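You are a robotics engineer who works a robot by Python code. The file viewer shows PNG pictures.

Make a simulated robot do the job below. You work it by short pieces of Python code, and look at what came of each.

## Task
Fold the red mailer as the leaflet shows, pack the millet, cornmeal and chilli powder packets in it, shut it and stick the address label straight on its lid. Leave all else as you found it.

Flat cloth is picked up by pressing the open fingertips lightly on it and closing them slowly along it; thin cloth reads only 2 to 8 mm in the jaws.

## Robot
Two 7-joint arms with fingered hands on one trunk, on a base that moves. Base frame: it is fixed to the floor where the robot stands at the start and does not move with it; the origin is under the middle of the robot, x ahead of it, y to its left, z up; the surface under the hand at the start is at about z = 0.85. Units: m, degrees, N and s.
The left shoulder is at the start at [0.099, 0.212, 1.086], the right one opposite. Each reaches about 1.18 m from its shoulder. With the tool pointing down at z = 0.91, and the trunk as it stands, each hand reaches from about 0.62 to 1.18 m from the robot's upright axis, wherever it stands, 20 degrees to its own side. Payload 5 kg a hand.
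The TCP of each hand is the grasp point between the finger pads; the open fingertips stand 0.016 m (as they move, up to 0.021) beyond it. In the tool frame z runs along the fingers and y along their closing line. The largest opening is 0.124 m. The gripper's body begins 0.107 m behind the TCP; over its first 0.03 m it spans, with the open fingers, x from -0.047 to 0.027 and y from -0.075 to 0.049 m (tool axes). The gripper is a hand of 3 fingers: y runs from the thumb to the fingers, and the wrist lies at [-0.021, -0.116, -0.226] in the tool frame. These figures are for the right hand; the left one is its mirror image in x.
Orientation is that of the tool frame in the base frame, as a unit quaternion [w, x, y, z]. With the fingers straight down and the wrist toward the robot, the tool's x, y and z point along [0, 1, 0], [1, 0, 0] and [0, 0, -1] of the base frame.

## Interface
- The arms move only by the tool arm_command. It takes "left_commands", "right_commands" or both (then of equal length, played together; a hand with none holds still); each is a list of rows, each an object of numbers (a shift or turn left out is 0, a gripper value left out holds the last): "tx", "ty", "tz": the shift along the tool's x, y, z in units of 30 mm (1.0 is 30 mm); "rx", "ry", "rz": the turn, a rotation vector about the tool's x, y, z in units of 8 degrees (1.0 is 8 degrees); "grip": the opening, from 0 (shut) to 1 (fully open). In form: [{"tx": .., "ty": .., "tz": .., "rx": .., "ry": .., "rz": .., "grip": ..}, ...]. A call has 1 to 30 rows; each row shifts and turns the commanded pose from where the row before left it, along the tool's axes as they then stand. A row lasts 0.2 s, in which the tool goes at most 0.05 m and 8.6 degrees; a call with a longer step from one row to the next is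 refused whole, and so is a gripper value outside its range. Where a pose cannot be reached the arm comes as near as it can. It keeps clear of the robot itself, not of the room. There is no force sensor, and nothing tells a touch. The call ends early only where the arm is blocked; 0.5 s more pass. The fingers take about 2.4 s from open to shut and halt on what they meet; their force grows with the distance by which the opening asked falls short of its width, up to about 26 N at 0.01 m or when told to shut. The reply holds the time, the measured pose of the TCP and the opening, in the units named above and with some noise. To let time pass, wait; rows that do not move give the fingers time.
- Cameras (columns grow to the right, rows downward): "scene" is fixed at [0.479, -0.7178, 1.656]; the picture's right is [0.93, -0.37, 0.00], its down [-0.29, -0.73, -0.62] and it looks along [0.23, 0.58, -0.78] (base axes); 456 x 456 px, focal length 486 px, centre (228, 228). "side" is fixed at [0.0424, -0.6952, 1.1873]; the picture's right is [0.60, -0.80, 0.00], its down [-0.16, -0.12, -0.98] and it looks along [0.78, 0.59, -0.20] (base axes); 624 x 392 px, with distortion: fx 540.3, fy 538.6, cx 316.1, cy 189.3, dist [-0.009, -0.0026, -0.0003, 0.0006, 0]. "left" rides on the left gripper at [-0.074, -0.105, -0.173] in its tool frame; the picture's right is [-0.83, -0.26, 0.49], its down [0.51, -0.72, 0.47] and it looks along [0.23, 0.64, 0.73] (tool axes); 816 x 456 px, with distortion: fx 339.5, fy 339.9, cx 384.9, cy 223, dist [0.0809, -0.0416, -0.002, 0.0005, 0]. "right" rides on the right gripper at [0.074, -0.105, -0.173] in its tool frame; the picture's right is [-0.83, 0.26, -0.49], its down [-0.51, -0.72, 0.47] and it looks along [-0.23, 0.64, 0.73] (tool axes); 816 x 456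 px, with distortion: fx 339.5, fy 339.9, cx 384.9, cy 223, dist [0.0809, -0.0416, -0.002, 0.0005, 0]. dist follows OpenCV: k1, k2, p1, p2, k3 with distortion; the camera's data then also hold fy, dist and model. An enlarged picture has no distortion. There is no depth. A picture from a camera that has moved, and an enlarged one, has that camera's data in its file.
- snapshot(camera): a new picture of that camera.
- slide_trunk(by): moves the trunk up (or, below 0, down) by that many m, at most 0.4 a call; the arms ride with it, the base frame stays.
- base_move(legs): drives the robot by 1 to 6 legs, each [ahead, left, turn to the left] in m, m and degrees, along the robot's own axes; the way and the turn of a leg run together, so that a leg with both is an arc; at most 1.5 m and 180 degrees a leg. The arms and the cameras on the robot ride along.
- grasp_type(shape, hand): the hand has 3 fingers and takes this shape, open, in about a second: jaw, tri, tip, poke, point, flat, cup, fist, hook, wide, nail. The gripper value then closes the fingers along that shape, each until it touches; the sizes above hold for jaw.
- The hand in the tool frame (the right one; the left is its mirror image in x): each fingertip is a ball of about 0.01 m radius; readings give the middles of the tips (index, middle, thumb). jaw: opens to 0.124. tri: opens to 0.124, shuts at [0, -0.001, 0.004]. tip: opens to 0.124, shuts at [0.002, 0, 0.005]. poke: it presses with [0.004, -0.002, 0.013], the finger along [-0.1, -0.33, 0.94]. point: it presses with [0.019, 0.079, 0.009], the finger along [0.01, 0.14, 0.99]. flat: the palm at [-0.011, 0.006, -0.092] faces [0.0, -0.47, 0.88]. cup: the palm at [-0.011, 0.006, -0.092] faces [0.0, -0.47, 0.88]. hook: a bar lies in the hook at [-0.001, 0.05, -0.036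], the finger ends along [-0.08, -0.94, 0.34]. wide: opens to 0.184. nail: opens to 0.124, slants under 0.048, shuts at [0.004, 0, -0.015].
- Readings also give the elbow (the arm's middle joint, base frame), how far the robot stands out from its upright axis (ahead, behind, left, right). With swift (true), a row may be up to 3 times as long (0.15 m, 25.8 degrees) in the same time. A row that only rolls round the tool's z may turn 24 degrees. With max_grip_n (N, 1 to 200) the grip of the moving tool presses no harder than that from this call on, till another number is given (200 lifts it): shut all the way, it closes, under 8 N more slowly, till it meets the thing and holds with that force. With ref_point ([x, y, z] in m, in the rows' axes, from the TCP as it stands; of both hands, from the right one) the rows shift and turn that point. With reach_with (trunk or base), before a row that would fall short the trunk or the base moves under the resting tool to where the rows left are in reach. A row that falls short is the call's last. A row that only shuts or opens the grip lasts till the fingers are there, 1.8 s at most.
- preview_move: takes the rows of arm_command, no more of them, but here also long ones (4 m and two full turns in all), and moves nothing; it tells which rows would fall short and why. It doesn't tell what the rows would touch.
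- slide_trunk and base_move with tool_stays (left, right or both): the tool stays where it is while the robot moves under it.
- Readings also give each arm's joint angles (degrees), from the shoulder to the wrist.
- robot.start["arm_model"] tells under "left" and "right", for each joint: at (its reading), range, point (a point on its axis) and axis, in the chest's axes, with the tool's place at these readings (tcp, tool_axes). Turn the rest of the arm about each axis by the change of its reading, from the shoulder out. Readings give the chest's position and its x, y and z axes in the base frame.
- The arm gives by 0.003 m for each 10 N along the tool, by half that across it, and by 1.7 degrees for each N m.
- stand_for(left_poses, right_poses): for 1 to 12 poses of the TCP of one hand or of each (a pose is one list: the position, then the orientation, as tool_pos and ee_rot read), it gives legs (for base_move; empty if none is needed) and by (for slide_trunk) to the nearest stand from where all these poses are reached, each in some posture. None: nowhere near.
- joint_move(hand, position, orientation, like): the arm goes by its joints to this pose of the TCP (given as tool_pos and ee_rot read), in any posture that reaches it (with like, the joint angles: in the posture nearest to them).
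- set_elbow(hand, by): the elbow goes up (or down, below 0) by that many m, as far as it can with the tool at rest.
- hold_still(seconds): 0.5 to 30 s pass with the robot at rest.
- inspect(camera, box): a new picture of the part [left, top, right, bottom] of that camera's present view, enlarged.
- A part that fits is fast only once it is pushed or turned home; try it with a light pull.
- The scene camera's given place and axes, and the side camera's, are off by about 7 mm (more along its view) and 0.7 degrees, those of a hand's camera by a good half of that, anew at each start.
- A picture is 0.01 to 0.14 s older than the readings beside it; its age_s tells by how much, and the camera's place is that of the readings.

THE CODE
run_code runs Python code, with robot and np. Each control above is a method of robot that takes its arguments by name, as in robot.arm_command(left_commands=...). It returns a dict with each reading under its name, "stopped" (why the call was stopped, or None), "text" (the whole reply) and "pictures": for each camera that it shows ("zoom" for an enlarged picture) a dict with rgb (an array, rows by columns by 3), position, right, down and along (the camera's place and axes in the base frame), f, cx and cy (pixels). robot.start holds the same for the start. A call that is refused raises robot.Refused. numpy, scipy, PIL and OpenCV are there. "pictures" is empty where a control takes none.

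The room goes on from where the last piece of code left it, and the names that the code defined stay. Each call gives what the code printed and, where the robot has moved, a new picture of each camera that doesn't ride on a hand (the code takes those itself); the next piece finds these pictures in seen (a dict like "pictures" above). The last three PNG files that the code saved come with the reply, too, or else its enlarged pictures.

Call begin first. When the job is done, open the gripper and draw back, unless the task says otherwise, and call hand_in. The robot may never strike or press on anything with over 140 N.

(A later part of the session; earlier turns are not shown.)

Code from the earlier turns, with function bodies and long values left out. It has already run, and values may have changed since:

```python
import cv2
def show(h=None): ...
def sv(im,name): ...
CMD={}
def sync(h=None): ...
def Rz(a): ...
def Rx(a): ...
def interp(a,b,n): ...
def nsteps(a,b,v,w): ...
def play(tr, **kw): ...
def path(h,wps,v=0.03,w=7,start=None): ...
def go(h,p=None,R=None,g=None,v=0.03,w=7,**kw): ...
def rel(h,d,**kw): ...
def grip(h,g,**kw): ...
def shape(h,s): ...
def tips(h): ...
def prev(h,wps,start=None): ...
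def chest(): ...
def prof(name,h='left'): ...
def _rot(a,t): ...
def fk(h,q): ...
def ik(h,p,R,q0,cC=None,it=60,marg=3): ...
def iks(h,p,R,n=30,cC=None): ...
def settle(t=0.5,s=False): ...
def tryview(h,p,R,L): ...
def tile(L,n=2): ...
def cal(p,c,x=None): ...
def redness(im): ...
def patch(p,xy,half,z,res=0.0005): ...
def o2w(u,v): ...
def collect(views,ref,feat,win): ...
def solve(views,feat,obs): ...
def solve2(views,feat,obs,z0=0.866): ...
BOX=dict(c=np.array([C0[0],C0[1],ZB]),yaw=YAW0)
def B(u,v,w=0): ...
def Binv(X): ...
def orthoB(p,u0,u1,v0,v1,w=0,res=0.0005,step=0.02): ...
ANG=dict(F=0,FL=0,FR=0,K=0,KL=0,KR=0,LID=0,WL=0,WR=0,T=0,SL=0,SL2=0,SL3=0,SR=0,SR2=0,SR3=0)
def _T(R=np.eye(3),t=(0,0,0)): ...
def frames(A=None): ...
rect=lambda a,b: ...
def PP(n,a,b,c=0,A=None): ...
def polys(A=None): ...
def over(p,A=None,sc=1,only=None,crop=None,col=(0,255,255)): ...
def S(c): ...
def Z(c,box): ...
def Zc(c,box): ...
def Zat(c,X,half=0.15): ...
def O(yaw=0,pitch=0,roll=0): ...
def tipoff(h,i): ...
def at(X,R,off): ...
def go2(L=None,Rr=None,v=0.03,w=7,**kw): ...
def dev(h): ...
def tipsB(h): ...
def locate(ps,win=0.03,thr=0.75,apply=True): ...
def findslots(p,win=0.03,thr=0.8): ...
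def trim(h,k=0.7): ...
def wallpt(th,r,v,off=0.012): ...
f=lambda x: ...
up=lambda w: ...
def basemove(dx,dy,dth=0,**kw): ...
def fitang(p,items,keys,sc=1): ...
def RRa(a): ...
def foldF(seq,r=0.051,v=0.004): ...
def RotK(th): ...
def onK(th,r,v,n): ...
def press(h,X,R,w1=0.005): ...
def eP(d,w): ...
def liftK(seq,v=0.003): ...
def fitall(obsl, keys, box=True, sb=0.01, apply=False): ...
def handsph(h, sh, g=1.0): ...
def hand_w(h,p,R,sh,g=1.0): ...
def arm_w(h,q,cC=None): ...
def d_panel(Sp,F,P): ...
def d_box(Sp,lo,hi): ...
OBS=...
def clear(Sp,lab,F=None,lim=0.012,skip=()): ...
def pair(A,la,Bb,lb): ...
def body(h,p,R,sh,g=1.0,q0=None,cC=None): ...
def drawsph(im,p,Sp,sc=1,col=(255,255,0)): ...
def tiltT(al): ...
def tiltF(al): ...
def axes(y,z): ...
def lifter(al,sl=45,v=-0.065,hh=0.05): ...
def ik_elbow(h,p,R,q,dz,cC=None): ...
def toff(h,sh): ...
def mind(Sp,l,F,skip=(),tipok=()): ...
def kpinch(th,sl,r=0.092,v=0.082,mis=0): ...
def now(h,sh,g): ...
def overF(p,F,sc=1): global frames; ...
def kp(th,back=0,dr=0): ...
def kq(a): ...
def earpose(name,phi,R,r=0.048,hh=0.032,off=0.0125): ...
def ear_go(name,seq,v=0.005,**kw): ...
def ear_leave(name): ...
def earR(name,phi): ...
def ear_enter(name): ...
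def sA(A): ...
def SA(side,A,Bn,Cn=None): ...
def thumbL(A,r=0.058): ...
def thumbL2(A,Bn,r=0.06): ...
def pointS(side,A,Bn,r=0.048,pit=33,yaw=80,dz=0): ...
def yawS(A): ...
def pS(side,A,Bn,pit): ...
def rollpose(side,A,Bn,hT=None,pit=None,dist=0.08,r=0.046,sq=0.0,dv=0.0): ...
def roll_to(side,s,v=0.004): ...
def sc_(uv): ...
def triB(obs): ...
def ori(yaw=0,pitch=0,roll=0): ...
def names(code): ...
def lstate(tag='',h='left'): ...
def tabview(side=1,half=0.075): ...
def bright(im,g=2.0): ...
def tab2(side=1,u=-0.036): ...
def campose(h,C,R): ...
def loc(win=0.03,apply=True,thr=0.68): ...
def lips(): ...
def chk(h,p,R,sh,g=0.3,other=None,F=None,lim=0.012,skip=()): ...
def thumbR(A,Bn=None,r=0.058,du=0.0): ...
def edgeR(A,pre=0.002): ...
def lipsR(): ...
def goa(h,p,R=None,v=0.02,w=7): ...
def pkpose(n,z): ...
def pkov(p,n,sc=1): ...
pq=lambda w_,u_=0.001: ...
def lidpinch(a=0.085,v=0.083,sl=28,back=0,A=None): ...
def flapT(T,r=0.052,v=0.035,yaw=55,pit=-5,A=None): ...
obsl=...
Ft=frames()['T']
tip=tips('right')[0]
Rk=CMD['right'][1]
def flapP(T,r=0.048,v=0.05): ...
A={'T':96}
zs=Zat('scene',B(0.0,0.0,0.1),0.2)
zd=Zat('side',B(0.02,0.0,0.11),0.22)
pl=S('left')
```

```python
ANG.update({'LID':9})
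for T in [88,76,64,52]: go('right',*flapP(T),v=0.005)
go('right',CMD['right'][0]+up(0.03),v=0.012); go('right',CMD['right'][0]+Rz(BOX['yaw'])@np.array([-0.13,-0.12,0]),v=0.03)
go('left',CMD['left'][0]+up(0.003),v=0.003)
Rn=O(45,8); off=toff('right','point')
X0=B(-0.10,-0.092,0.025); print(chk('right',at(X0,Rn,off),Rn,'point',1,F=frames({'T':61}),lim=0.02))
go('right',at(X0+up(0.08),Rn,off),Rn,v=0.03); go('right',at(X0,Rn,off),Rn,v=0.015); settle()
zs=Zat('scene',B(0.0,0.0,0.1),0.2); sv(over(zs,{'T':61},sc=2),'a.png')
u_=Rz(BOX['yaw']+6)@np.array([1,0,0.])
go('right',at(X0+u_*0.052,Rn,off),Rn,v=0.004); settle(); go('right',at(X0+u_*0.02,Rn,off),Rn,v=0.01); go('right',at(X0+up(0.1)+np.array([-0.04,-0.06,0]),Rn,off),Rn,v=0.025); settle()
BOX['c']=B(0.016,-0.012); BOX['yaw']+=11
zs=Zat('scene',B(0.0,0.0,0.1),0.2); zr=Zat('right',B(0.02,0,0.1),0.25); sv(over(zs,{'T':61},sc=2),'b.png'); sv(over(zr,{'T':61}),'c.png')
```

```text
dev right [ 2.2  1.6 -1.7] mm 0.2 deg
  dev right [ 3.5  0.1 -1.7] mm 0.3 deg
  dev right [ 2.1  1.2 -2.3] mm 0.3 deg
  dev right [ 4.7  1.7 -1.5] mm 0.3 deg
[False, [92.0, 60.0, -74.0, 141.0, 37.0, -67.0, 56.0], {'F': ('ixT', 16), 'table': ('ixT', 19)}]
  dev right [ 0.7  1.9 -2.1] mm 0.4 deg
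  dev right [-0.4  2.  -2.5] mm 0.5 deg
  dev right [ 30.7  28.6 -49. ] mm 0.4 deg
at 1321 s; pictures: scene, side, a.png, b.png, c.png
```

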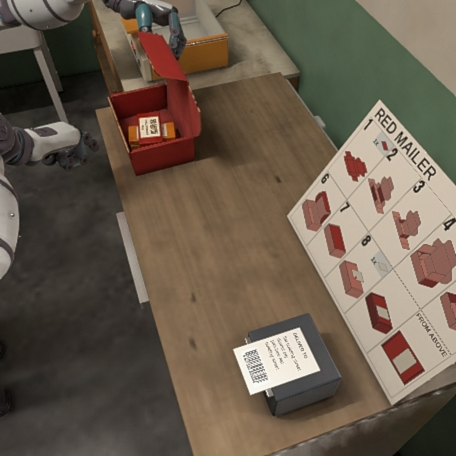

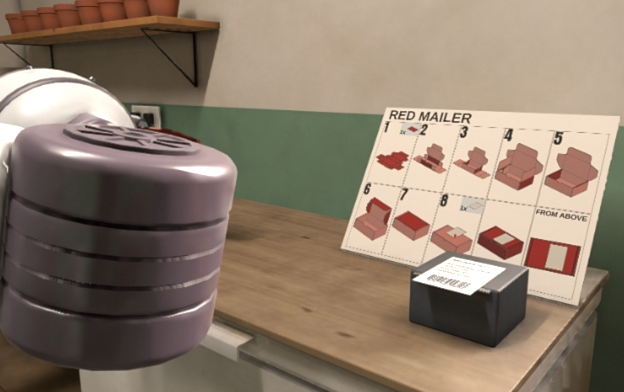

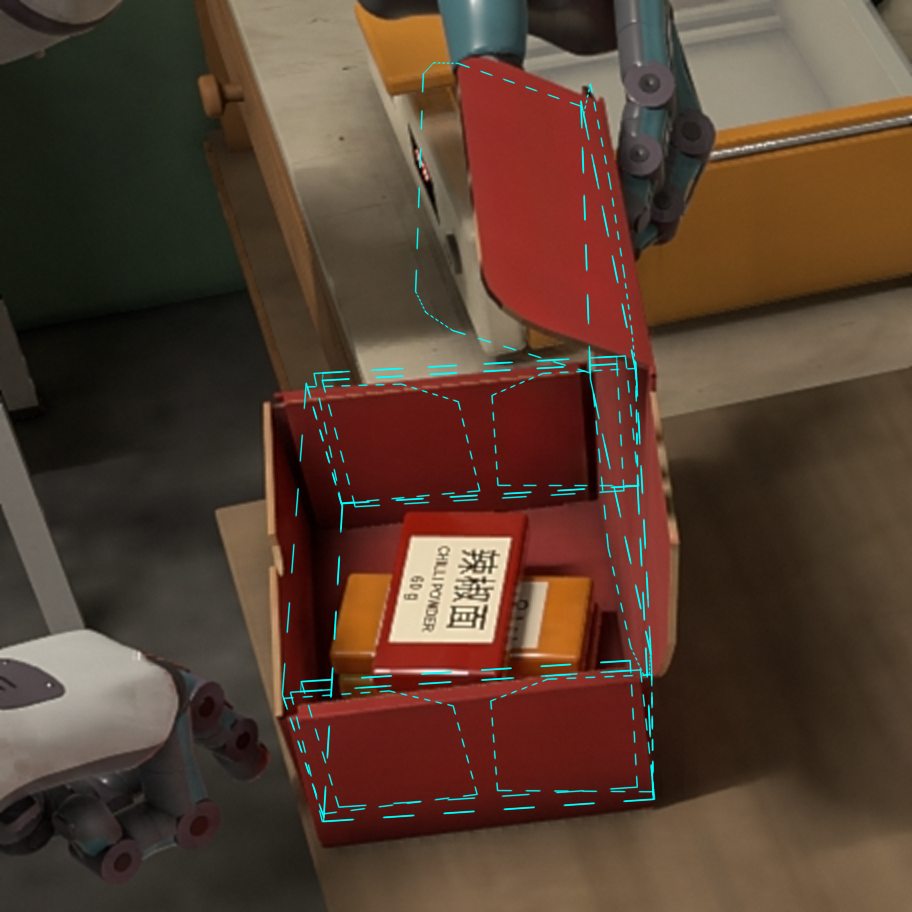

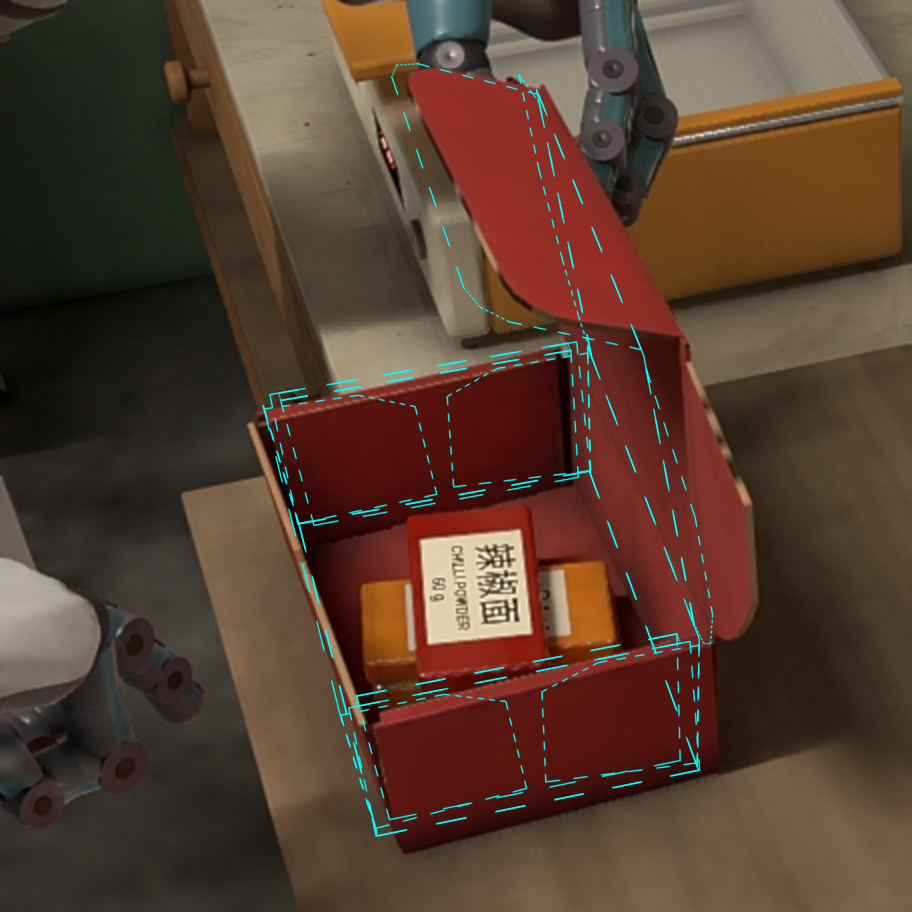

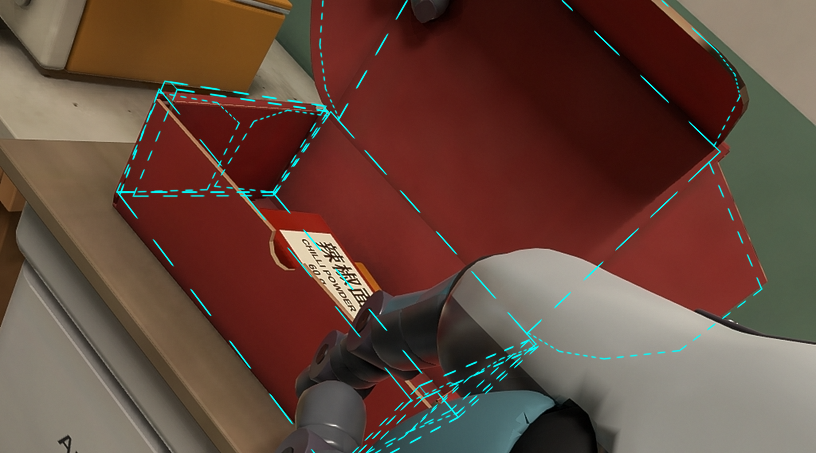

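```python
sync('right'); ANG['T']=61
grip('left',0.3,max_grip_n=200); p,R=CMD['left']; go('left',p-0.11*R[:,2],v=0.015)
go2(L=(B(-0.08,0.2,0.2),O(-45,10)),Rr=(B(-0.08,-0.26,0.15),O(55,10)),v=0.03); shape('left','jaw'); settle(); sync(); show()
zs=Zat('scene',B(0.0,0.0,0.1),0.2); zr=Zat('right',B(0.02,0,0.1),0.28); zl=Zat('left',B(0.02,0,0.1),0.28)
sv(cv2.resize(np.asarray(zs['rgb']).astype(np.uint8),None,fx=2,fy=2,interpolation=cv2.INTER_CUBIC),'a.png'); sv(tile([zl,zr],1),'b.png')
```

```text
dev left [-2.6  1.4  0.8] mm 0.3 deg
  dev right [-1.3 -1.7  2.6] mm 0.2 deg
left p [0.5927 0.4028 1.0651] y [ 0.63 -0.76  0.17] z [ 0.11 -0.13 -0.99] open 0.115 jaw J [89.2, 59.1, -38.3, 115.5, 86.9, -70.9, -2.5] elb [0.2207, 0.8027, 1.0666]
right p [ 0.5511 -0.0577  1.0182] y [0.64 0.75 0.17] z [ 0.11  0.13 -0.99] open 0.0 point J [102.2, 74.7, -63.4, 121.7, 93.4, -53.0, -4.3] elb [0.1399, -0.4773, 1.1455]
t 1328.4 base [-0.1008, 0.1885, 0.5] trunk [-0.375, 0.188]
at 1328 s; pictures: scene, side, a.png, b.png
```

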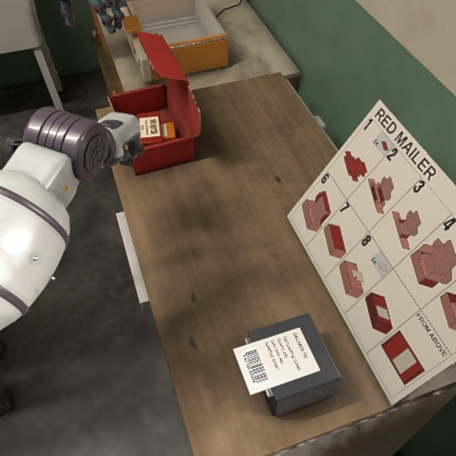

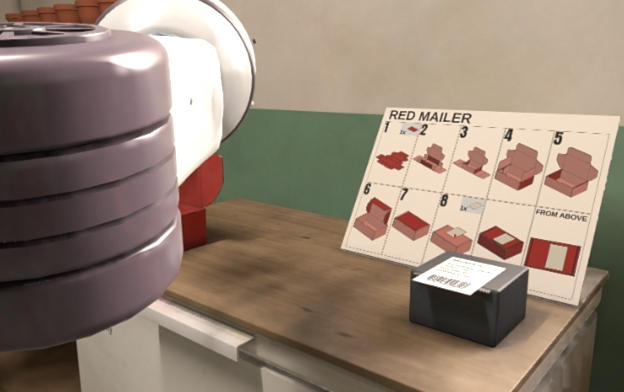

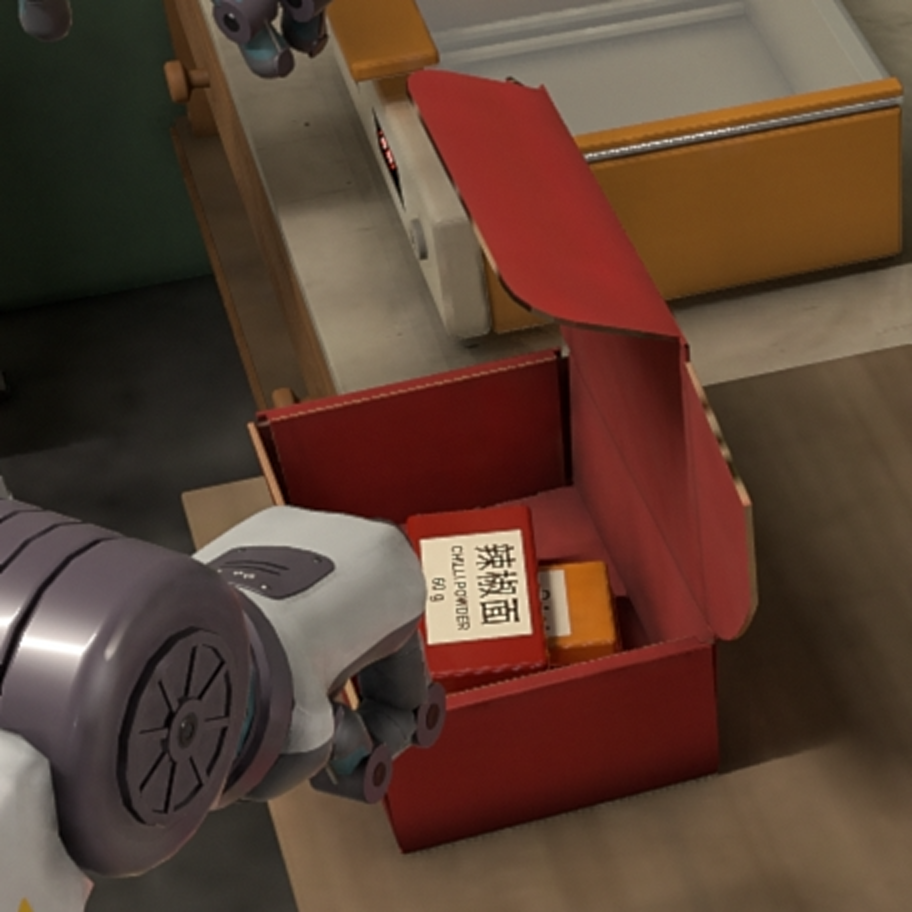

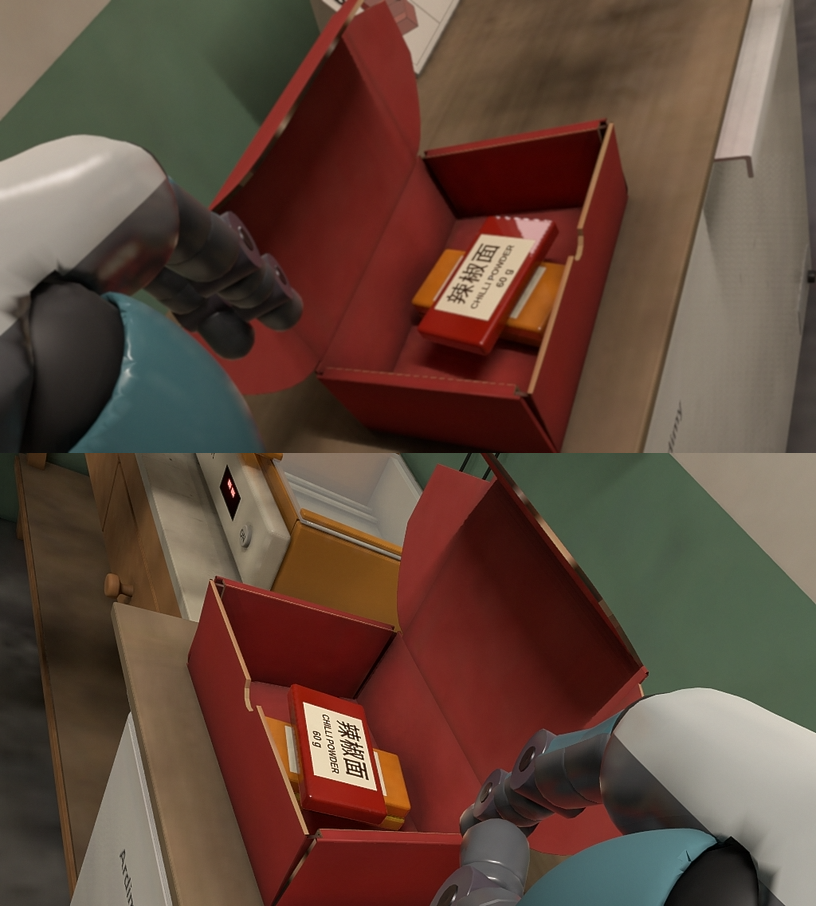

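```python
obsl=[(zs,2,[('SR',-0.003,-0.07,(404,852),-0.0015),('SR',-0.003,0.07,(718,770),-0.0015),('SR',0.072,0.07,(712,645),-0.0015),('SL',0.072,0.07,(258,413),-0.0015),('SL',0.072,-0.07,(558,349),-0.0015),('F',0.0675,-0.1045,(252,424)),('LID',0.133,-0.098,(686,343)),('LID',0.133,0.098,(542,86)),('T',0.052,-0.092,(540,314)),('T',0.066,-0.075,(497,277)),('WR',0.0625,0.105,(749,503))]),
 (zl,1,[('F',0.0675,0.1045,(611,125)),('F',0.0675,-0.1045,(531,394)),('SR',0.072,0.07,(424,152),-0.0015),('SL',0.072,-0.07,(318,373),-0.0015),('WR',0.0625,0.105,(386,3))]),
 (zr,1,[('F',0.0675,-0.1045,(212,127)),('F',0.0675,0.1045,(308,381)),('SL',0.072,-0.07,(396,174),-0.0015),('WL',0.0625,-0.105,(439,11)),('LID',0.133,-0.098,(647,220))])]
fitall(obsl,['F','K','LID','T'],apply=True,sb=0.05); print(BOX)
sv(np.hstack([orthoB(zl,-0.09,0.09,-0.12,0.12,0.042,0.0005),orthoB(zr,-0.09,0.09,-0.12,0.12,0.042,0.0005)]),'a.png')
OBS.pop('stack',None)
def wingP(side,phi,b=None,a=0.068,A=None,yaw=None,roll=None):
    h='right' if side=='WR' else 'left'; s=1 if h=='right' else -1
    b=np.interp(phi,[0,70],[0.052,0.044]) if b is None else b
    yaw=np.interp(phi,[0,60],[100,85]) if yaw is None else yaw; roll=np.interp(phi,[0,60],[12,0]) if roll is None else roll
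    R=O(s*yaw,0,s*roll); return at(PP(side,b,s*a,-0.0105,{**(A or {}),side:phi}),R,toff(h,'point')),R
pinL=(B(-0.012,0.0,0.013),O(-66,0),'jaw',1.0)
for w_ in [0.013,0.05,0.09]: print('pin',w_,chk('left',B(-0.012,0,w_),O(-66,0),'jaw',1.0,lim=0.02,skip=('floor','table')))
for phi in [0,30,60,90,125]:
    p,R=wingP('WR',phi); print(phi,Binv(p+R@toff('right','point')),R[:,2].round(2),chk('right',p,R,'point',1,pinL,F=frames({'WR':phi}),lim=0.015))
```

```text
{'F': 86.3, 'K': 85.4, 'LID': 6.6, 'T': 62.4} box [ 0.0002 -0.0054  4.1189] res mm [-0.8  1.5  0.5  1.4 -0.8 -2.3 -0.6 -2.   1.  -2.9  0.   0.3 -0.6  3.  -1.7  0.   4.9  0.5  2.9  2.  -2.4  1.7 -0.9  1.1 -1.2 -0.3 -1.3 -1.7 -1.6  0.5 -0.1
 -2.1 -1.   1.3 -1.7  0.4 -1.4 -2.6 -0.6 -0.1 -1.8  0.9]
{'c': array([0.6554, 0.19  , 0.8659]), 'yaw': np.float64(-1.0366346106188935)}
pin 0.013 [True, [90.0, 33.0, -56.0, 100.0, 73.0, -72.0, -12.0], {'F': ('th1', 15), 'T': ('J6', -2)}]
pin 0.05 [True, [92.0, 33.0, -55.0, 101.0, 75.0, -74.0, -10.0], {'F': ('th1', 18), 'T': ('J7', -2)}]
pin 0.09 [True, [95.0, 32.0, -54.0, 101.0, 77.0, -77.0, -9.0], {'T': ('palm', -7)}]
0 [ 0.0833 -0.148   0.1386] [-0.21 -0.03 -0.98] [True, [116.0, 29.0, -70.0, 46.0, 114.0, -103.0, -71.0], {'WR': ('ixT', -1)}, ('ixT', 'md0', 100)]
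30 [ 0.0576 -0.1433  0.1377] [-0.1  -0.   -0.99] [True, [112.0, 40.0, -67.0, 68.0, 113.0, -91.0, -60.0], {'WR': ('ixT', -1)}, ('ixT', 'md0', 88)]
60 [ 0.039  -0.1277  0.1371] [ 0.  0. -1.] [True, [110.0, 46.0, -66.0, 83.0, 108.0, -80.0, -49.0], {'WR': ('ixT', -2)}, ('ixT', 'md0', 73)]
90 [ 0.0288 -0.1065  0.1367] [ 0.  0. -1.] [True, [109.0, 46.0, -66.0, 86.0, 107.0, -79.0, -46.0], {'WR': ('ixT', -2)}, ('ixT', 'md0', 55)]
125 [ 0.0308 -0.0794  0.1368] [ 0.  0. -1.] [True, [110.0, 44.0, -67.0, 86.0, 106.0, -78.0, -44.0], {'T': ('ix0', 6), 'WR': ('ixT', -2)}, ('ixT', 'md0', 33)]
at 1328 s; pictures: a.png
```

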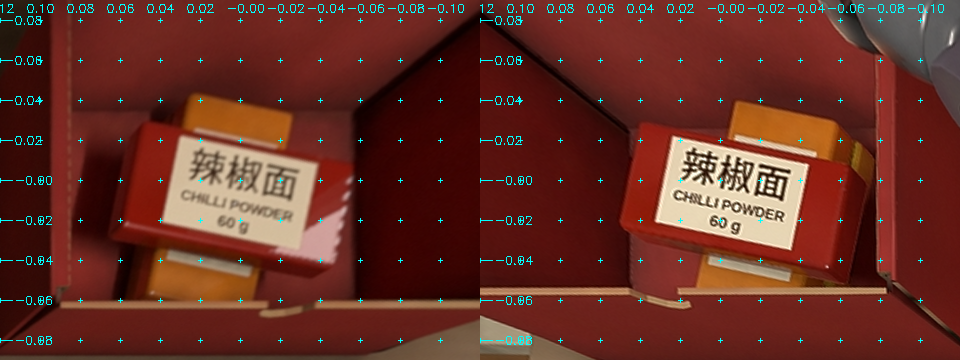

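```python
def dpk(Sp):
    out=[]
    for c_,a_,w0,w1 in [((-0.008,0.0),80,0.028,0.042),((-0.001,-0.002),-10,0.0,0.028)]:
        P=(Binv(Sp[:,:3])-np.array([c_[0],c_[1],(w0+w1)/2]))@Rz(a_); d=np.abs(P)-np.array([0.054,0.027,(w1-w0)/2])
        out.append((np.linalg.norm(np.maximum(d,0),axis=1)+np.minimum(d.max(1),0)-Sp[:,3]).min())
    return round(min(out)*1000)
def pinscore(h,u_,v_,yaw,roll,F=None):
    s=1 if h=='right' else -1; R=O(s*yaw,0,s*roll); worst={}; pk=99
    for w_ in [0.013,0.03,0.045,0.09]:
        Sp,lab,q,ok=body(h,B(u_,v_,w_),R,'jaw',1.0); c_=clear(Sp,lab,F=F,lim=0.03,skip=('floor','table')); pk=min(pk,dpk(Sp))
        for n_,(l_,d_) in c_.items():
            if n_ not in worst or d_<worst[n_][1]: worst[n_]=(l_,d_)
    return min([d for _,d in worst.values()]+[99]),pk,{n_:x_ for n_,x_ in worst.items() if x_[1]<16}
res=[]
for yaw in [52,58,64]:
  for u_ in [-0.002,-0.008]:
    for roll in [0,-4,-8]:
        sc=pinscore('left',u_,0.0,yaw,roll); res.append((min(sc[0],sc[1]+4),yaw,u_,roll,sc))
for r_ in sorted(res,key=lambda t:-t[0])[:6]: print(r_)
```

```text
(1, 52, -0.002, -8, (1, -2, {'F': ('th0', 8), 'K': ('md1', 4), 'LID': ('md1', 5), 'T': ('palm', 1)}))
(-1, 52, -0.008, -4, (0, -5, {'F': ('th1', 5), 'K': ('md1', 9), 'LID': ('md1', 10), 'T': ('palm', 0)}))
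(-3, 52, -0.008, -8, (2, -7, {'F': ('th1', 2), 'K': ('md1', 10), 'LID': ('md1', 11), 'T': ('palm', 5)}))
(-3, 58, -0.002, -8, (-1, -7, {'F': ('th0', 12), 'K': ('md1', 10), 'LID': ('md1', 11), 'T': ('palm', -1)}))
(-4, 52, -0.002, -4, (-4, 0, {'F': ('th1', 11), 'K': ('md1', 3), 'LID': ('md1', 4), 'T': ('palm', -4)}))
(-4, 52, -0.008, 0, (-4, -4, {'F': ('th1', 6), 'K': ('md1', 8), 'LID': ('md0', 9), 'T': ('palm', -4)}))
at 1328 s; pictures: none, as the robot has not moved
```

```python
Rh=O(-55,0); grip('left',0.12)
wps=[B(-0.10,0.04,0.10),B(-0.03,0.005,0.092),B(-0.022,0.0,0.065),B(-0.01,0.0,0.056)]
for X_ in wps: print(chk('left',X_,Rh,'jaw',0.12,lim=0.02))
for phi in [0,90,125]:
    p,R=wingP('WR',phi); print(phi,chk('right',p,R,'point',1,(B(-0.01,0,0.054),Rh,'jaw',0.12),F=frames({'WR':phi}),lim=0.015)[2:],chk('left',B(-0.01,0,0.054),Rh,'jaw',0.12,F=frames({'WR':phi}),lim=0.02)[2])
go('left',wps[0]+up(0.04),Rh,v=0.03); goa('left',wps[0],Rh,v=0.02)
for X_ in wps[1:3]: go('left',X_,Rh,v=0.008)
go('left',B(-0.009,0,0.058),v=0.004); go('left',B(-0.009,0,0.044),v=0.003); settle(); print(tipsB('left').tolist(),dev('left'))
zr=Zat('right',B(0.02,0,0.12),0.25); sv(over(zr,None),'a.png')
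```

```text
[True, [92.0, 42.0, -53.0, 119.0, 71.0, -78.0, 10.0], {'F': ('mdT', 16)}]
[True, [95.0, 35.0, -55.0, 107.0, 70.0, -77.0, 6.0], {'T': ('palm', 10)}]
[True, [93.0, 34.0, -56.0, 106.0, 68.0, -75.0, 5.0], {}]
[True, [93.0, 33.0, -56.0, 104.0, 68.0, -74.0, 3.0], {'T': ('wrist', 9)}]
0 [{'WR': ('ixT', -1)}, ('ixT', 'md0', 112)] {'T': ('wrist', 9)}
90 [{'WR': ('ixT', -2)}, ('ix1', 'ix0', 55)] {'T': ('wrist', 9)}
125 [{'T': ('ix0', 6), 'WR': ('ixT', -2)}, ('ixT', 'md0', 32)] {'T': ('wrist', 9), 'WR': ('ix0', 20)}
  dev left [-1.9  1.8  1.2] mm 0.4 deg
  dev left [-1.6  2.7  2.2] mm 0.5 deg
  dev left [ 0.6 -2.4 -0.8] mm 0.5 deg
  dev left [ 2.4 -2.  -1.5] mm 0.5 deg
  dev left [ 2.2 -3.4 -0.4] mm 0.5 deg
  dev left [ 1.6 -2.7 -0.9] mm 0.5 deg
  dev left [ 2.4 -2.1  9.3] mm 0.6 deg
[[-0.0037, -0.0218, 0.0507], [0.0142, -0.0081, 0.0502], [-0.0173, 0.0111, 0.0509]] [ 1.4 -2.7 11.1]
at 1342 s; pictures: scene, side, a.png
```

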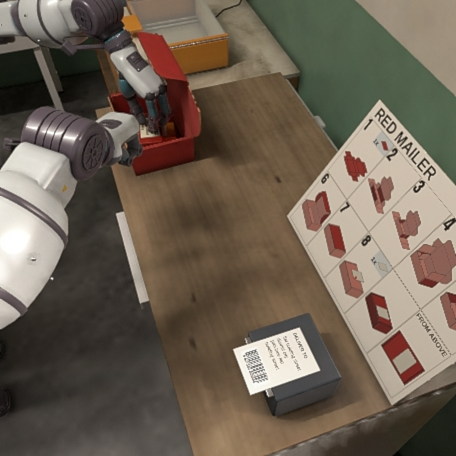

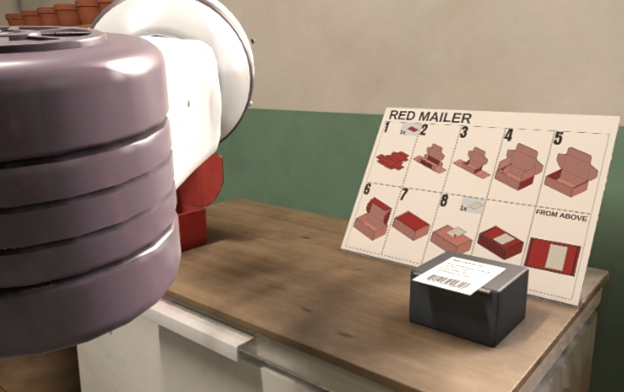

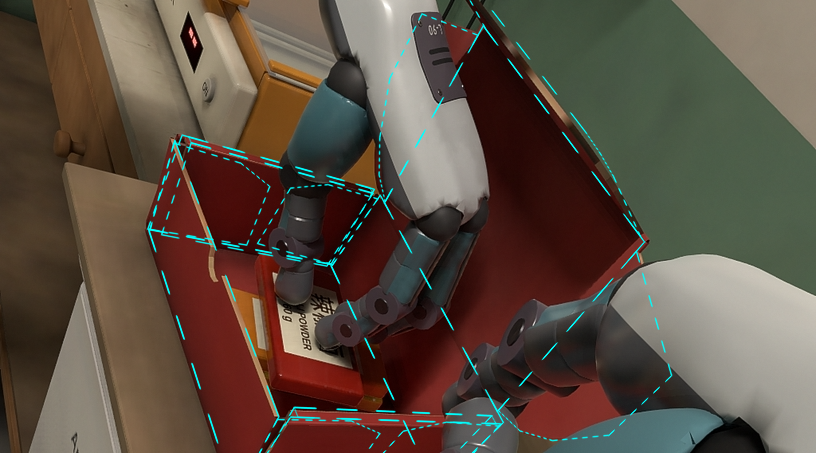

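```python
p,R=wingP('WR',0); Bv=lambda u_,v_,w_=0: Rz(BOX['yaw'])@np.array([u_,v_,w_])
print(prev('right',[(p+Bv(-0.08,-0.08,0.01),O(85,0)),(p+Bv(0.012,-0.05,0),R),(p+Bv(0.012,0,0),R)]))
go('right',p+Bv(-0.08,-0.08,0.01),O(85,0),v=0.03); go('right',p+Bv(0.012,-0.05,0),R,v=0.02); goa('right',p+Bv(0.012,-0.03,0),R,v=0.01); go('right',p+Bv(0.012,0,0),R,v=0.008); settle(); print(tipsB('right')[0],dev('right'))
for phi in [0,12,24,36,48,60,72]:
    go('right',*wingP('WR',phi,A={'LID':ANG['LID']+np.interp(phi,[0,20,50,80],[0,4,4,0])}),v=0.004,w=3); print(phi,tipsB('right')[0],dev('right'),dev('left'))
settle(); A={'WR':72}
zl=Zat('left',B(0.04,-0.1,0.13),0.15); zr=Zat('right',B(0.04,-0.11,0.13),0.15); sv(np.vstack([over(zl,A),over(zr,A)]),'a.png')
```

```text
every row is in reach
right fingertips at the last pose, as now bent (base frame): [[0.748, 0.042, 1.004], [0.808, -0.037, 1.066], [0.757, 0.002, 1.037]]
  dev right [-0.8 -1.9 -1.5] mm 0.3 deg
[ 0.0951 -0.1468  0.1376] [-0.7  0.3 -0.1]
0 [ 0.084  -0.1489  0.1375] [-0.  -1.8 -0.2] [ 1.4 -4.  10.6]
12 [ 0.0722 -0.1501  0.1379] [ 0.7 -1.3  0.3] [ 1.3 -3.7 10.6]
  dev right [-1.1 -2.4 -0.4] mm 0.3 deg
24 [ 0.0574 -0.1483  0.1348] [-1.1 -2.4 -0.4] [ 1.5 -0.6 10.1]
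  dev right [ 1.4 -2.2 -2.5] mm 0.4 deg
36 [ 0.0504 -0.1432  0.1323] [ 1.4 -2.2 -2.5] [ 1.4 -2.2 10.1]
  dev right [ 0.3 -2.6 -1.2] mm 0.1 deg
48 [ 0.0411 -0.1378  0.1344] [ 0.3 -2.6 -1.2] [ 1.4 -4.5 10.4]
60 [ 0.0344 -0.1288  0.1348] [-1.4 -0.7 -0.8] [ 1.6 -4.4 10.4]
72 [ 0.033  -0.1212  0.1359] [ 0.1 -1.2 -0.5] [ 1.8 -4.2 10.3]
at 1359 s; pictures: scene, side, a.png
```

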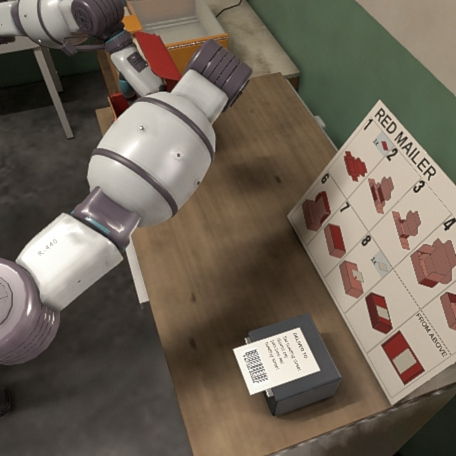

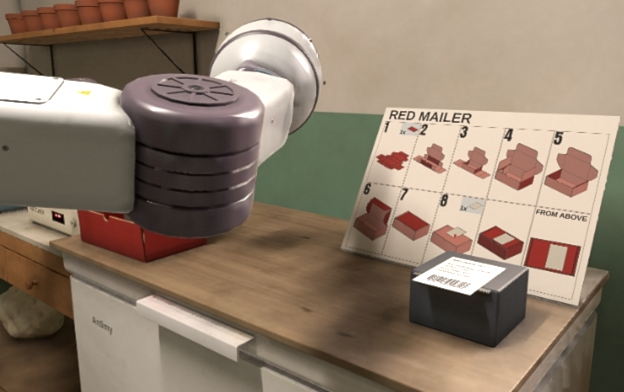

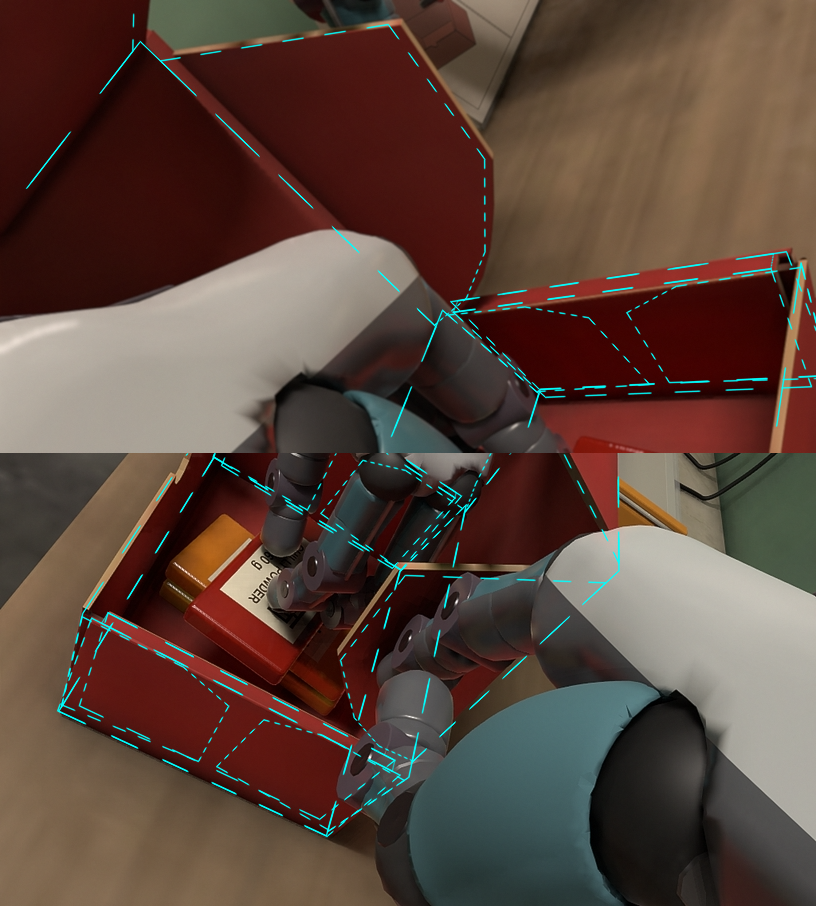

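```python
for phi in [84,96,108,116,122]:
    go('right',*wingP('WR',phi,b=0.042,A={'LID':ANG['LID']-np.interp(phi,[90,122],[0,2])}),v=0.003,w=3); print(phi,tipsB('right')[0],dev('right'),dev('left'))
settle(); A={'WR':122}
zl=Zat('left',B(0.04,-0.08,0.14),0.15); zr=Zat('right',B(0.04,-0.08,0.14),0.15); sv(np.vstack([over(zl,A,only=['WR','LID','SR2']),over(zr,A,only=['WR','LID','SR2'])]),'a.png')
```

```text
84 [ 0.0326 -0.112   0.1361] [ 0.3 -1.  -0.1] [ 1.4 -2.7  9.7]
  dev right [-0.2 -2.6 -0.9] mm 0.1 deg
96 [ 0.0312 -0.1055  0.1369] [-0.2 -2.6 -0.9] [ 1.1 -2.8  9.5]
  dev right [ 0.  -2.5 -1.3] mm 0.3 deg
108 [ 0.0315 -0.0953  0.1365] [ 0.  -2.5 -1.3] [ 1.1 -3.   9.7]
  dev right [-0.4 -2.6 -0.7] mm 0.3 deg
116 [ 0.0325 -0.0894  0.1375] [-0.4 -2.6 -0.7] [ 1.1 -2.9  9.7]
122 [ 0.033  -0.0834  0.1374] [-1.5 -1.  -1.3] [ 1.  -2.9  9.7]
at 1365 s; pictures: scene, side, a.png
```

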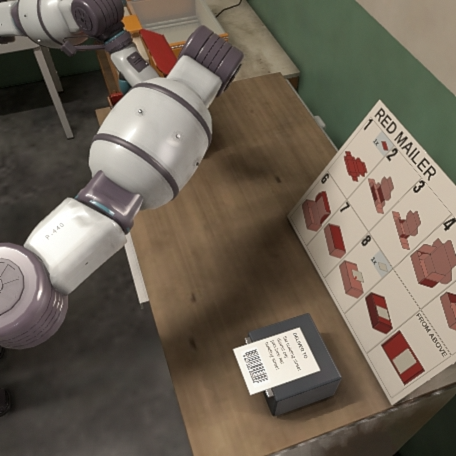

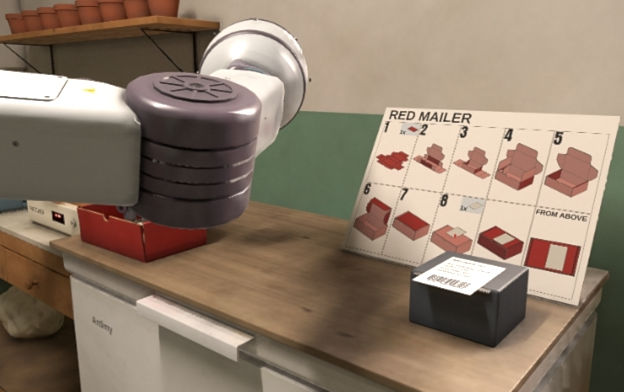

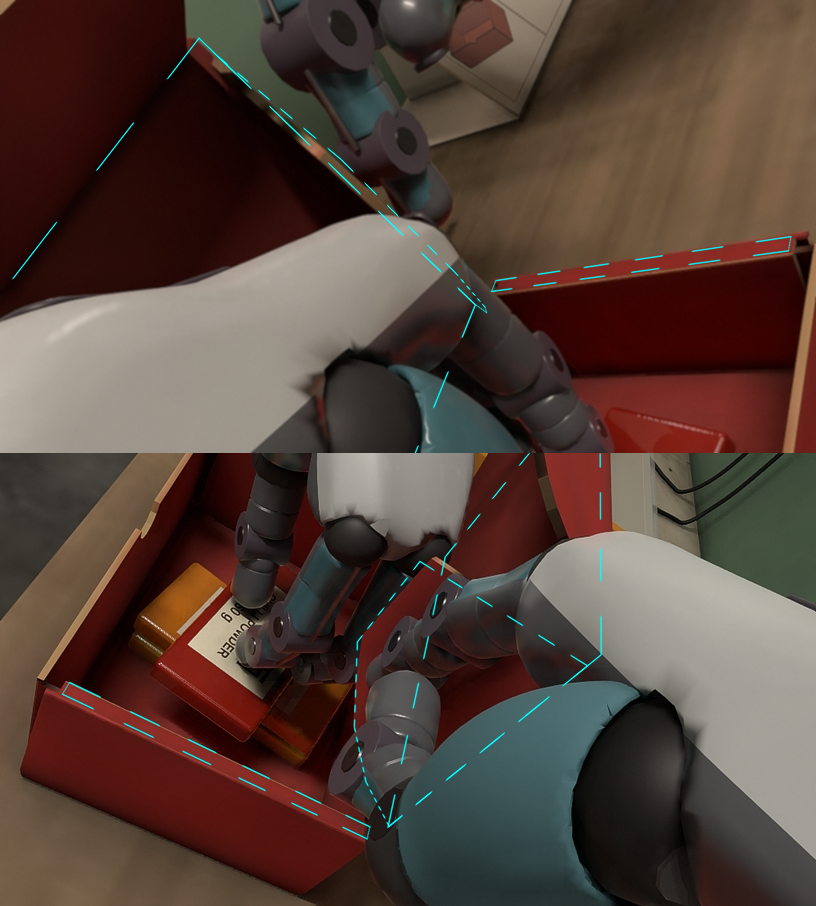

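```python
for phi in [110,95,80,68]: go('right',*wingP('WR',phi,b=0.042),v=0.005,w=3)
go('right',CMD['right'][0]+Bv(-0.03,-0.04,0.0),v=0.015); go('right',B(-0.06,-0.19,0.16),O(50,5),v=0.03); settle()
A={'WR':84}
zl=Zat('left',B(0.04,-0.1,0.14),0.13); zr=Zat('right',B(0.04,-0.10,0.14),0.15); zs=Zat('scene',B(0.03,-0.05,0.13),0.15)
sv(np.vstack([over(zl,A,only=['WR','LID','SR2']),over(zr,A,only=['WR','LID','SR2'])]),'a.png'); sv(over(zs,A,sc=2,only=['WR','LID','SR2','T']),'b.png')
```

```text
at 1372 s; pictures: scene, side, a.png, b.png
```

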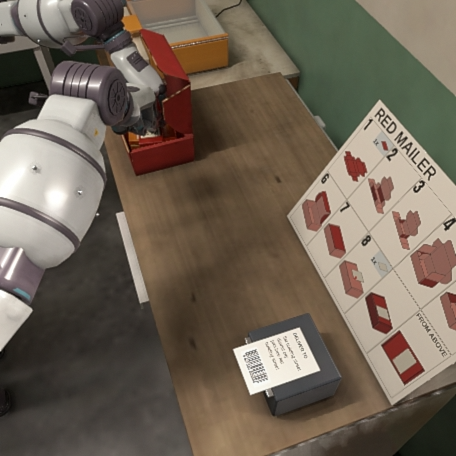

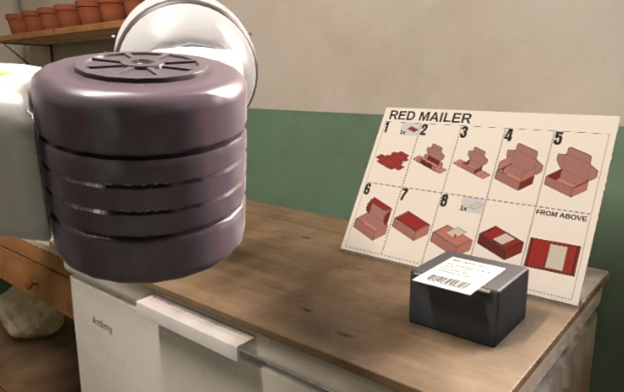

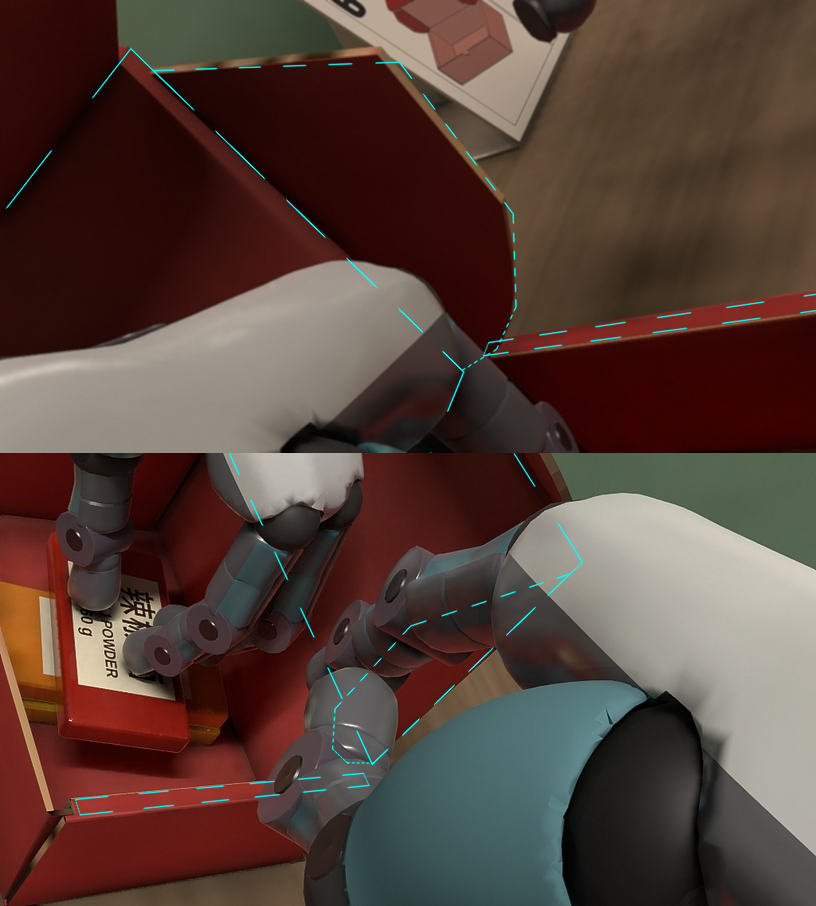

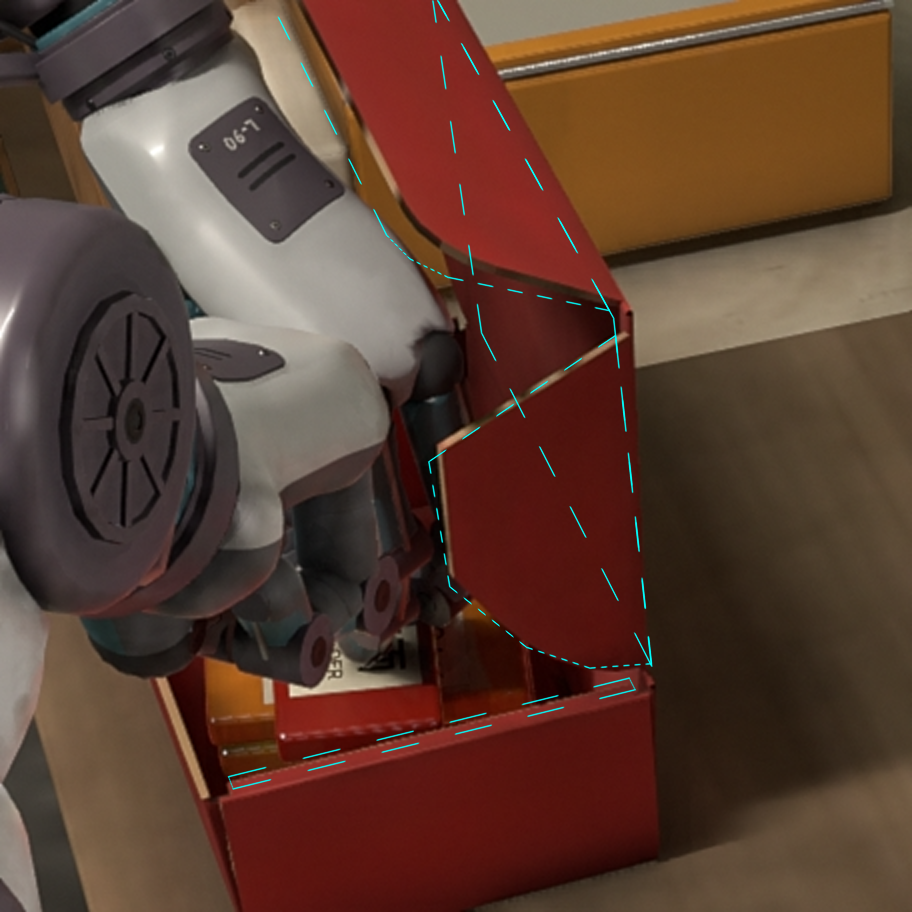

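```python
ANG['WR']=84
obsl=[(zs,2,[('WR',0.0625,0.105,(440,447)),('WR',0.0625,0.058,(452,577)),('LID',0.133,-0.098,(628,312)),('WR',0,0.127,(627,333)),('SR',0.072,0.07,(648,688),-0.0015),('SR',0.072,-0.07,(219,800),-0.0015),('T',0.066,-0.075,(398,200))]),
 (zl,1,[('WR',0.0625,0.105,(380,50)),('LID',0.133,-0.098,(124,48)),('WR',0,0.127,(150,64))])]
fitall(obsl,['LID','WR','T'],apply=True,sb=0.002); print(BOX)
for yaw in [55,45]:
  Rh=O(yaw,0)
  for X_ in [B(-0.10,-0.04,0.10),B(-0.03,-0.005,0.092),B(-0.01,0.0,0.054)]: print(yaw,chk('right',X_,Rh,'jaw',0.12,lim=0.02))
for phi in [0,30,60,90,125]:
    p,R=wingP('WL',phi); print(phi,chk('left',p,R,'point',1,(B(-0.01,0,0.054),O(50,0),'jaw',0.12),F=frames({'WL':phi}),lim=0.015))
```

```text
{'LID': 4.5, 'WR': 84.4, 'T': 56.9} box [-0.0017 -0.0004  0.2645] res mm [-1.2  1.7 -0.2  0.8 -0.2  2.1 -0.2 -0.2 -1.1  0.7 -0.2 -1.   3.6  1.9  1.1  1.8  1.  -0.2 -1.4  3.2]
{'c': array([0.6537, 0.1897, 0.8659]), 'yaw': np.float64(-0.7721035337899315)}
55 [True, [107.0, 48.0, -72.0, 120.0, 75.0, -65.0, 18.0], {'F': ('mdT', 16)}]
55 [True, [108.0, 40.0, -73.0, 108.0, 75.0, -65.0, 13.0], {}]
55 [True, [106.0, 39.0, -75.0, 105.0, 73.0, -62.0, 11.0], {'T': ('wrist', 20)}]
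45 [True, [108.0, 48.0, -74.0, 122.0, 68.0, -68.0, 31.0], {'F': ('mdT', 16)}]
45 [True, [109.0, 40.0, -75.0, 111.0, 68.0, -67.0, 27.0], {}]
45 [True, [107.0, 39.0, -76.0, 107.0, 66.0, -64.0, 25.0], {}]
0 [True, [113.0, 23.0, -57.0, 40.0, 101.0, -109.0, -74.0], {'WL': ('ixT', -1)}, ('ixT', 'md0', 115)]
30 [True, [106.0, 34.0, -53.0, 64.0, 102.0, -99.0, -61.0], {'WL': ('ixT', -1)}, ('ixT', 'ix0', 101)]
60 [True, [101.0, 40.0, -50.0, 80.0, 99.0, -89.0, -50.0], {'WL': ('ixT', -2)}, ('ix1', 'ix0', 79)]
90 [True, [101.0, 40.0, -51.0, 83.0, 99.0, -88.0, -47.0], {'WL': ('ixT', -2)}, ('ix1', 'ix0', 56)]
125 [True, [101.0, 38.0, -51.0, 83.0, 98.0, -88.0, -45.0], {'T': ('ix0', 9), 'WL': ('ixT', -2)}, ('ix1', 'ix0', 33)]
at 1372 s; pictures: none, as the robot has not moved
```

```python
go('right',B(-0.08,-0.25,0.16),O(50,5),v=0.03); shape('right','jaw'); grip('right',0.12)
Rh=O(-55,0); go('left',B(-0.011,0.002,0.062),v=0.004); go('left',B(-0.032,0.005,0.092),v=0.008); go('left',B(-0.10,0.05,0.11),v=0.015); go('left',B(-0.08,0.22,0.17),O(-75,0),v=0.03)
shape('left','point'); settle(); sync()
Rh=O(52,0); go('right',B(-0.10,-0.05,0.13),Rh,v=0.03); goa('right',B(-0.09,-0.03,0.10),Rh,v=0.015)
for X_ in [B(-0.03,-0.005,0.092),B(-0.02,0,0.068),B(-0.008,0,0.06)]: go('right',X_,Rh,v=0.008)
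go('right',B(-0.008,0,0.044),v=0.003); settle(); print(tipsB('right').tolist(),dev('right'))
p,R=wingP('WL',0)
print(prev('left',[(p+Bv(-0.08,0.08,0.01),O(-85,0)),(p+Bv(0.012,0.05,0),R),(p+Bv(0.012,0,0),R)]))
go('left',p+Bv(-0.08,0.08,0.01),O(-85,0),v=0.03); go('left',p+Bv(0.012,0.05,0),R,v=0.02); goa('left',p+Bv(0.012,0.03,0),R,v=0.01); go('left',p+Bv(0.012,0,0),R,v=0.008); settle(); print(tipsB('left')[0],dev('left'))
zr=Zat('right',B(0.05,0.11,0.13),0.15); zs=Zat('scene',B(0.03,0.05,0.13),0.18); sv(over(zr,None),'a.png'); sv(over(zs,None,sc=2),'b.png'); show()
```

```text
dev right [-1.4 -2.3  0.5] mm 0.3 deg
  dev left [ 2.2 -2.3  0.8] mm 0.3 deg
  dev left [ 1.3 -2.2 -1.2] mm 0.3 deg
  dev left [ 2.8 -1.7  0.3] mm 0.3 deg
  dev left [ 2.6 -2.8 -0.2] mm 0.3 deg
  dev right [-2.5 -0.3  0.6] mm 0.5 deg
  dev right [-2.8  0.4  3.5] mm 0.5 deg
  dev right [ 1.1  0.2 -2.6] mm 0.4 deg
  dev right [-0.7 -0.5 -2.4] mm 0.5 deg
  dev right [ 1.1  0.9 -2.8] mm 0.4 deg
  dev right [ 0.1 -0.7  8.8] mm 0.4 deg
[[-0.0036, 0.0186, 0.0488], [0.0143, 0.0051, 0.0501], [-0.0183, -0.0132, 0.0511]] [-0.1  0.5 10.2]
every row is in reach
left fingertips at the last pose, as now bent (base frame): [[0.754, 0.337, 1.004], [0.815, 0.413, 1.064], [0.764, 0.376, 1.036]]
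[0.0985 0.1473 0.1392] [ 0.6 -1.2  0.7]
left p [0.7872 0.4077 1.0006] y [-0.19 -0.98  0.01] z [-0.2   0.03 -0.98] open 0.0 point J [113.9, 20.4, -54.2, 34.3, 97.8, -110.5, -77.2] elb [0.4409, 0.5403, 1.14]
right p [0.6454 0.1899 0.9203] y [0.62 0.78 0.  ] z [ 0.  0. -1.] open 0.0151 jaw J [106.6, 38.7, -75.5, 105.2, 71.3, -61.8, 14.8] elb [0.3711, -0.2947, 1.0891]
t 1406.8 base [-0.1008, 0.1885, 0.5] trunk [-0.375, 0.188]
at 1407 s; pictures: scene, side, a.png, b.png
```

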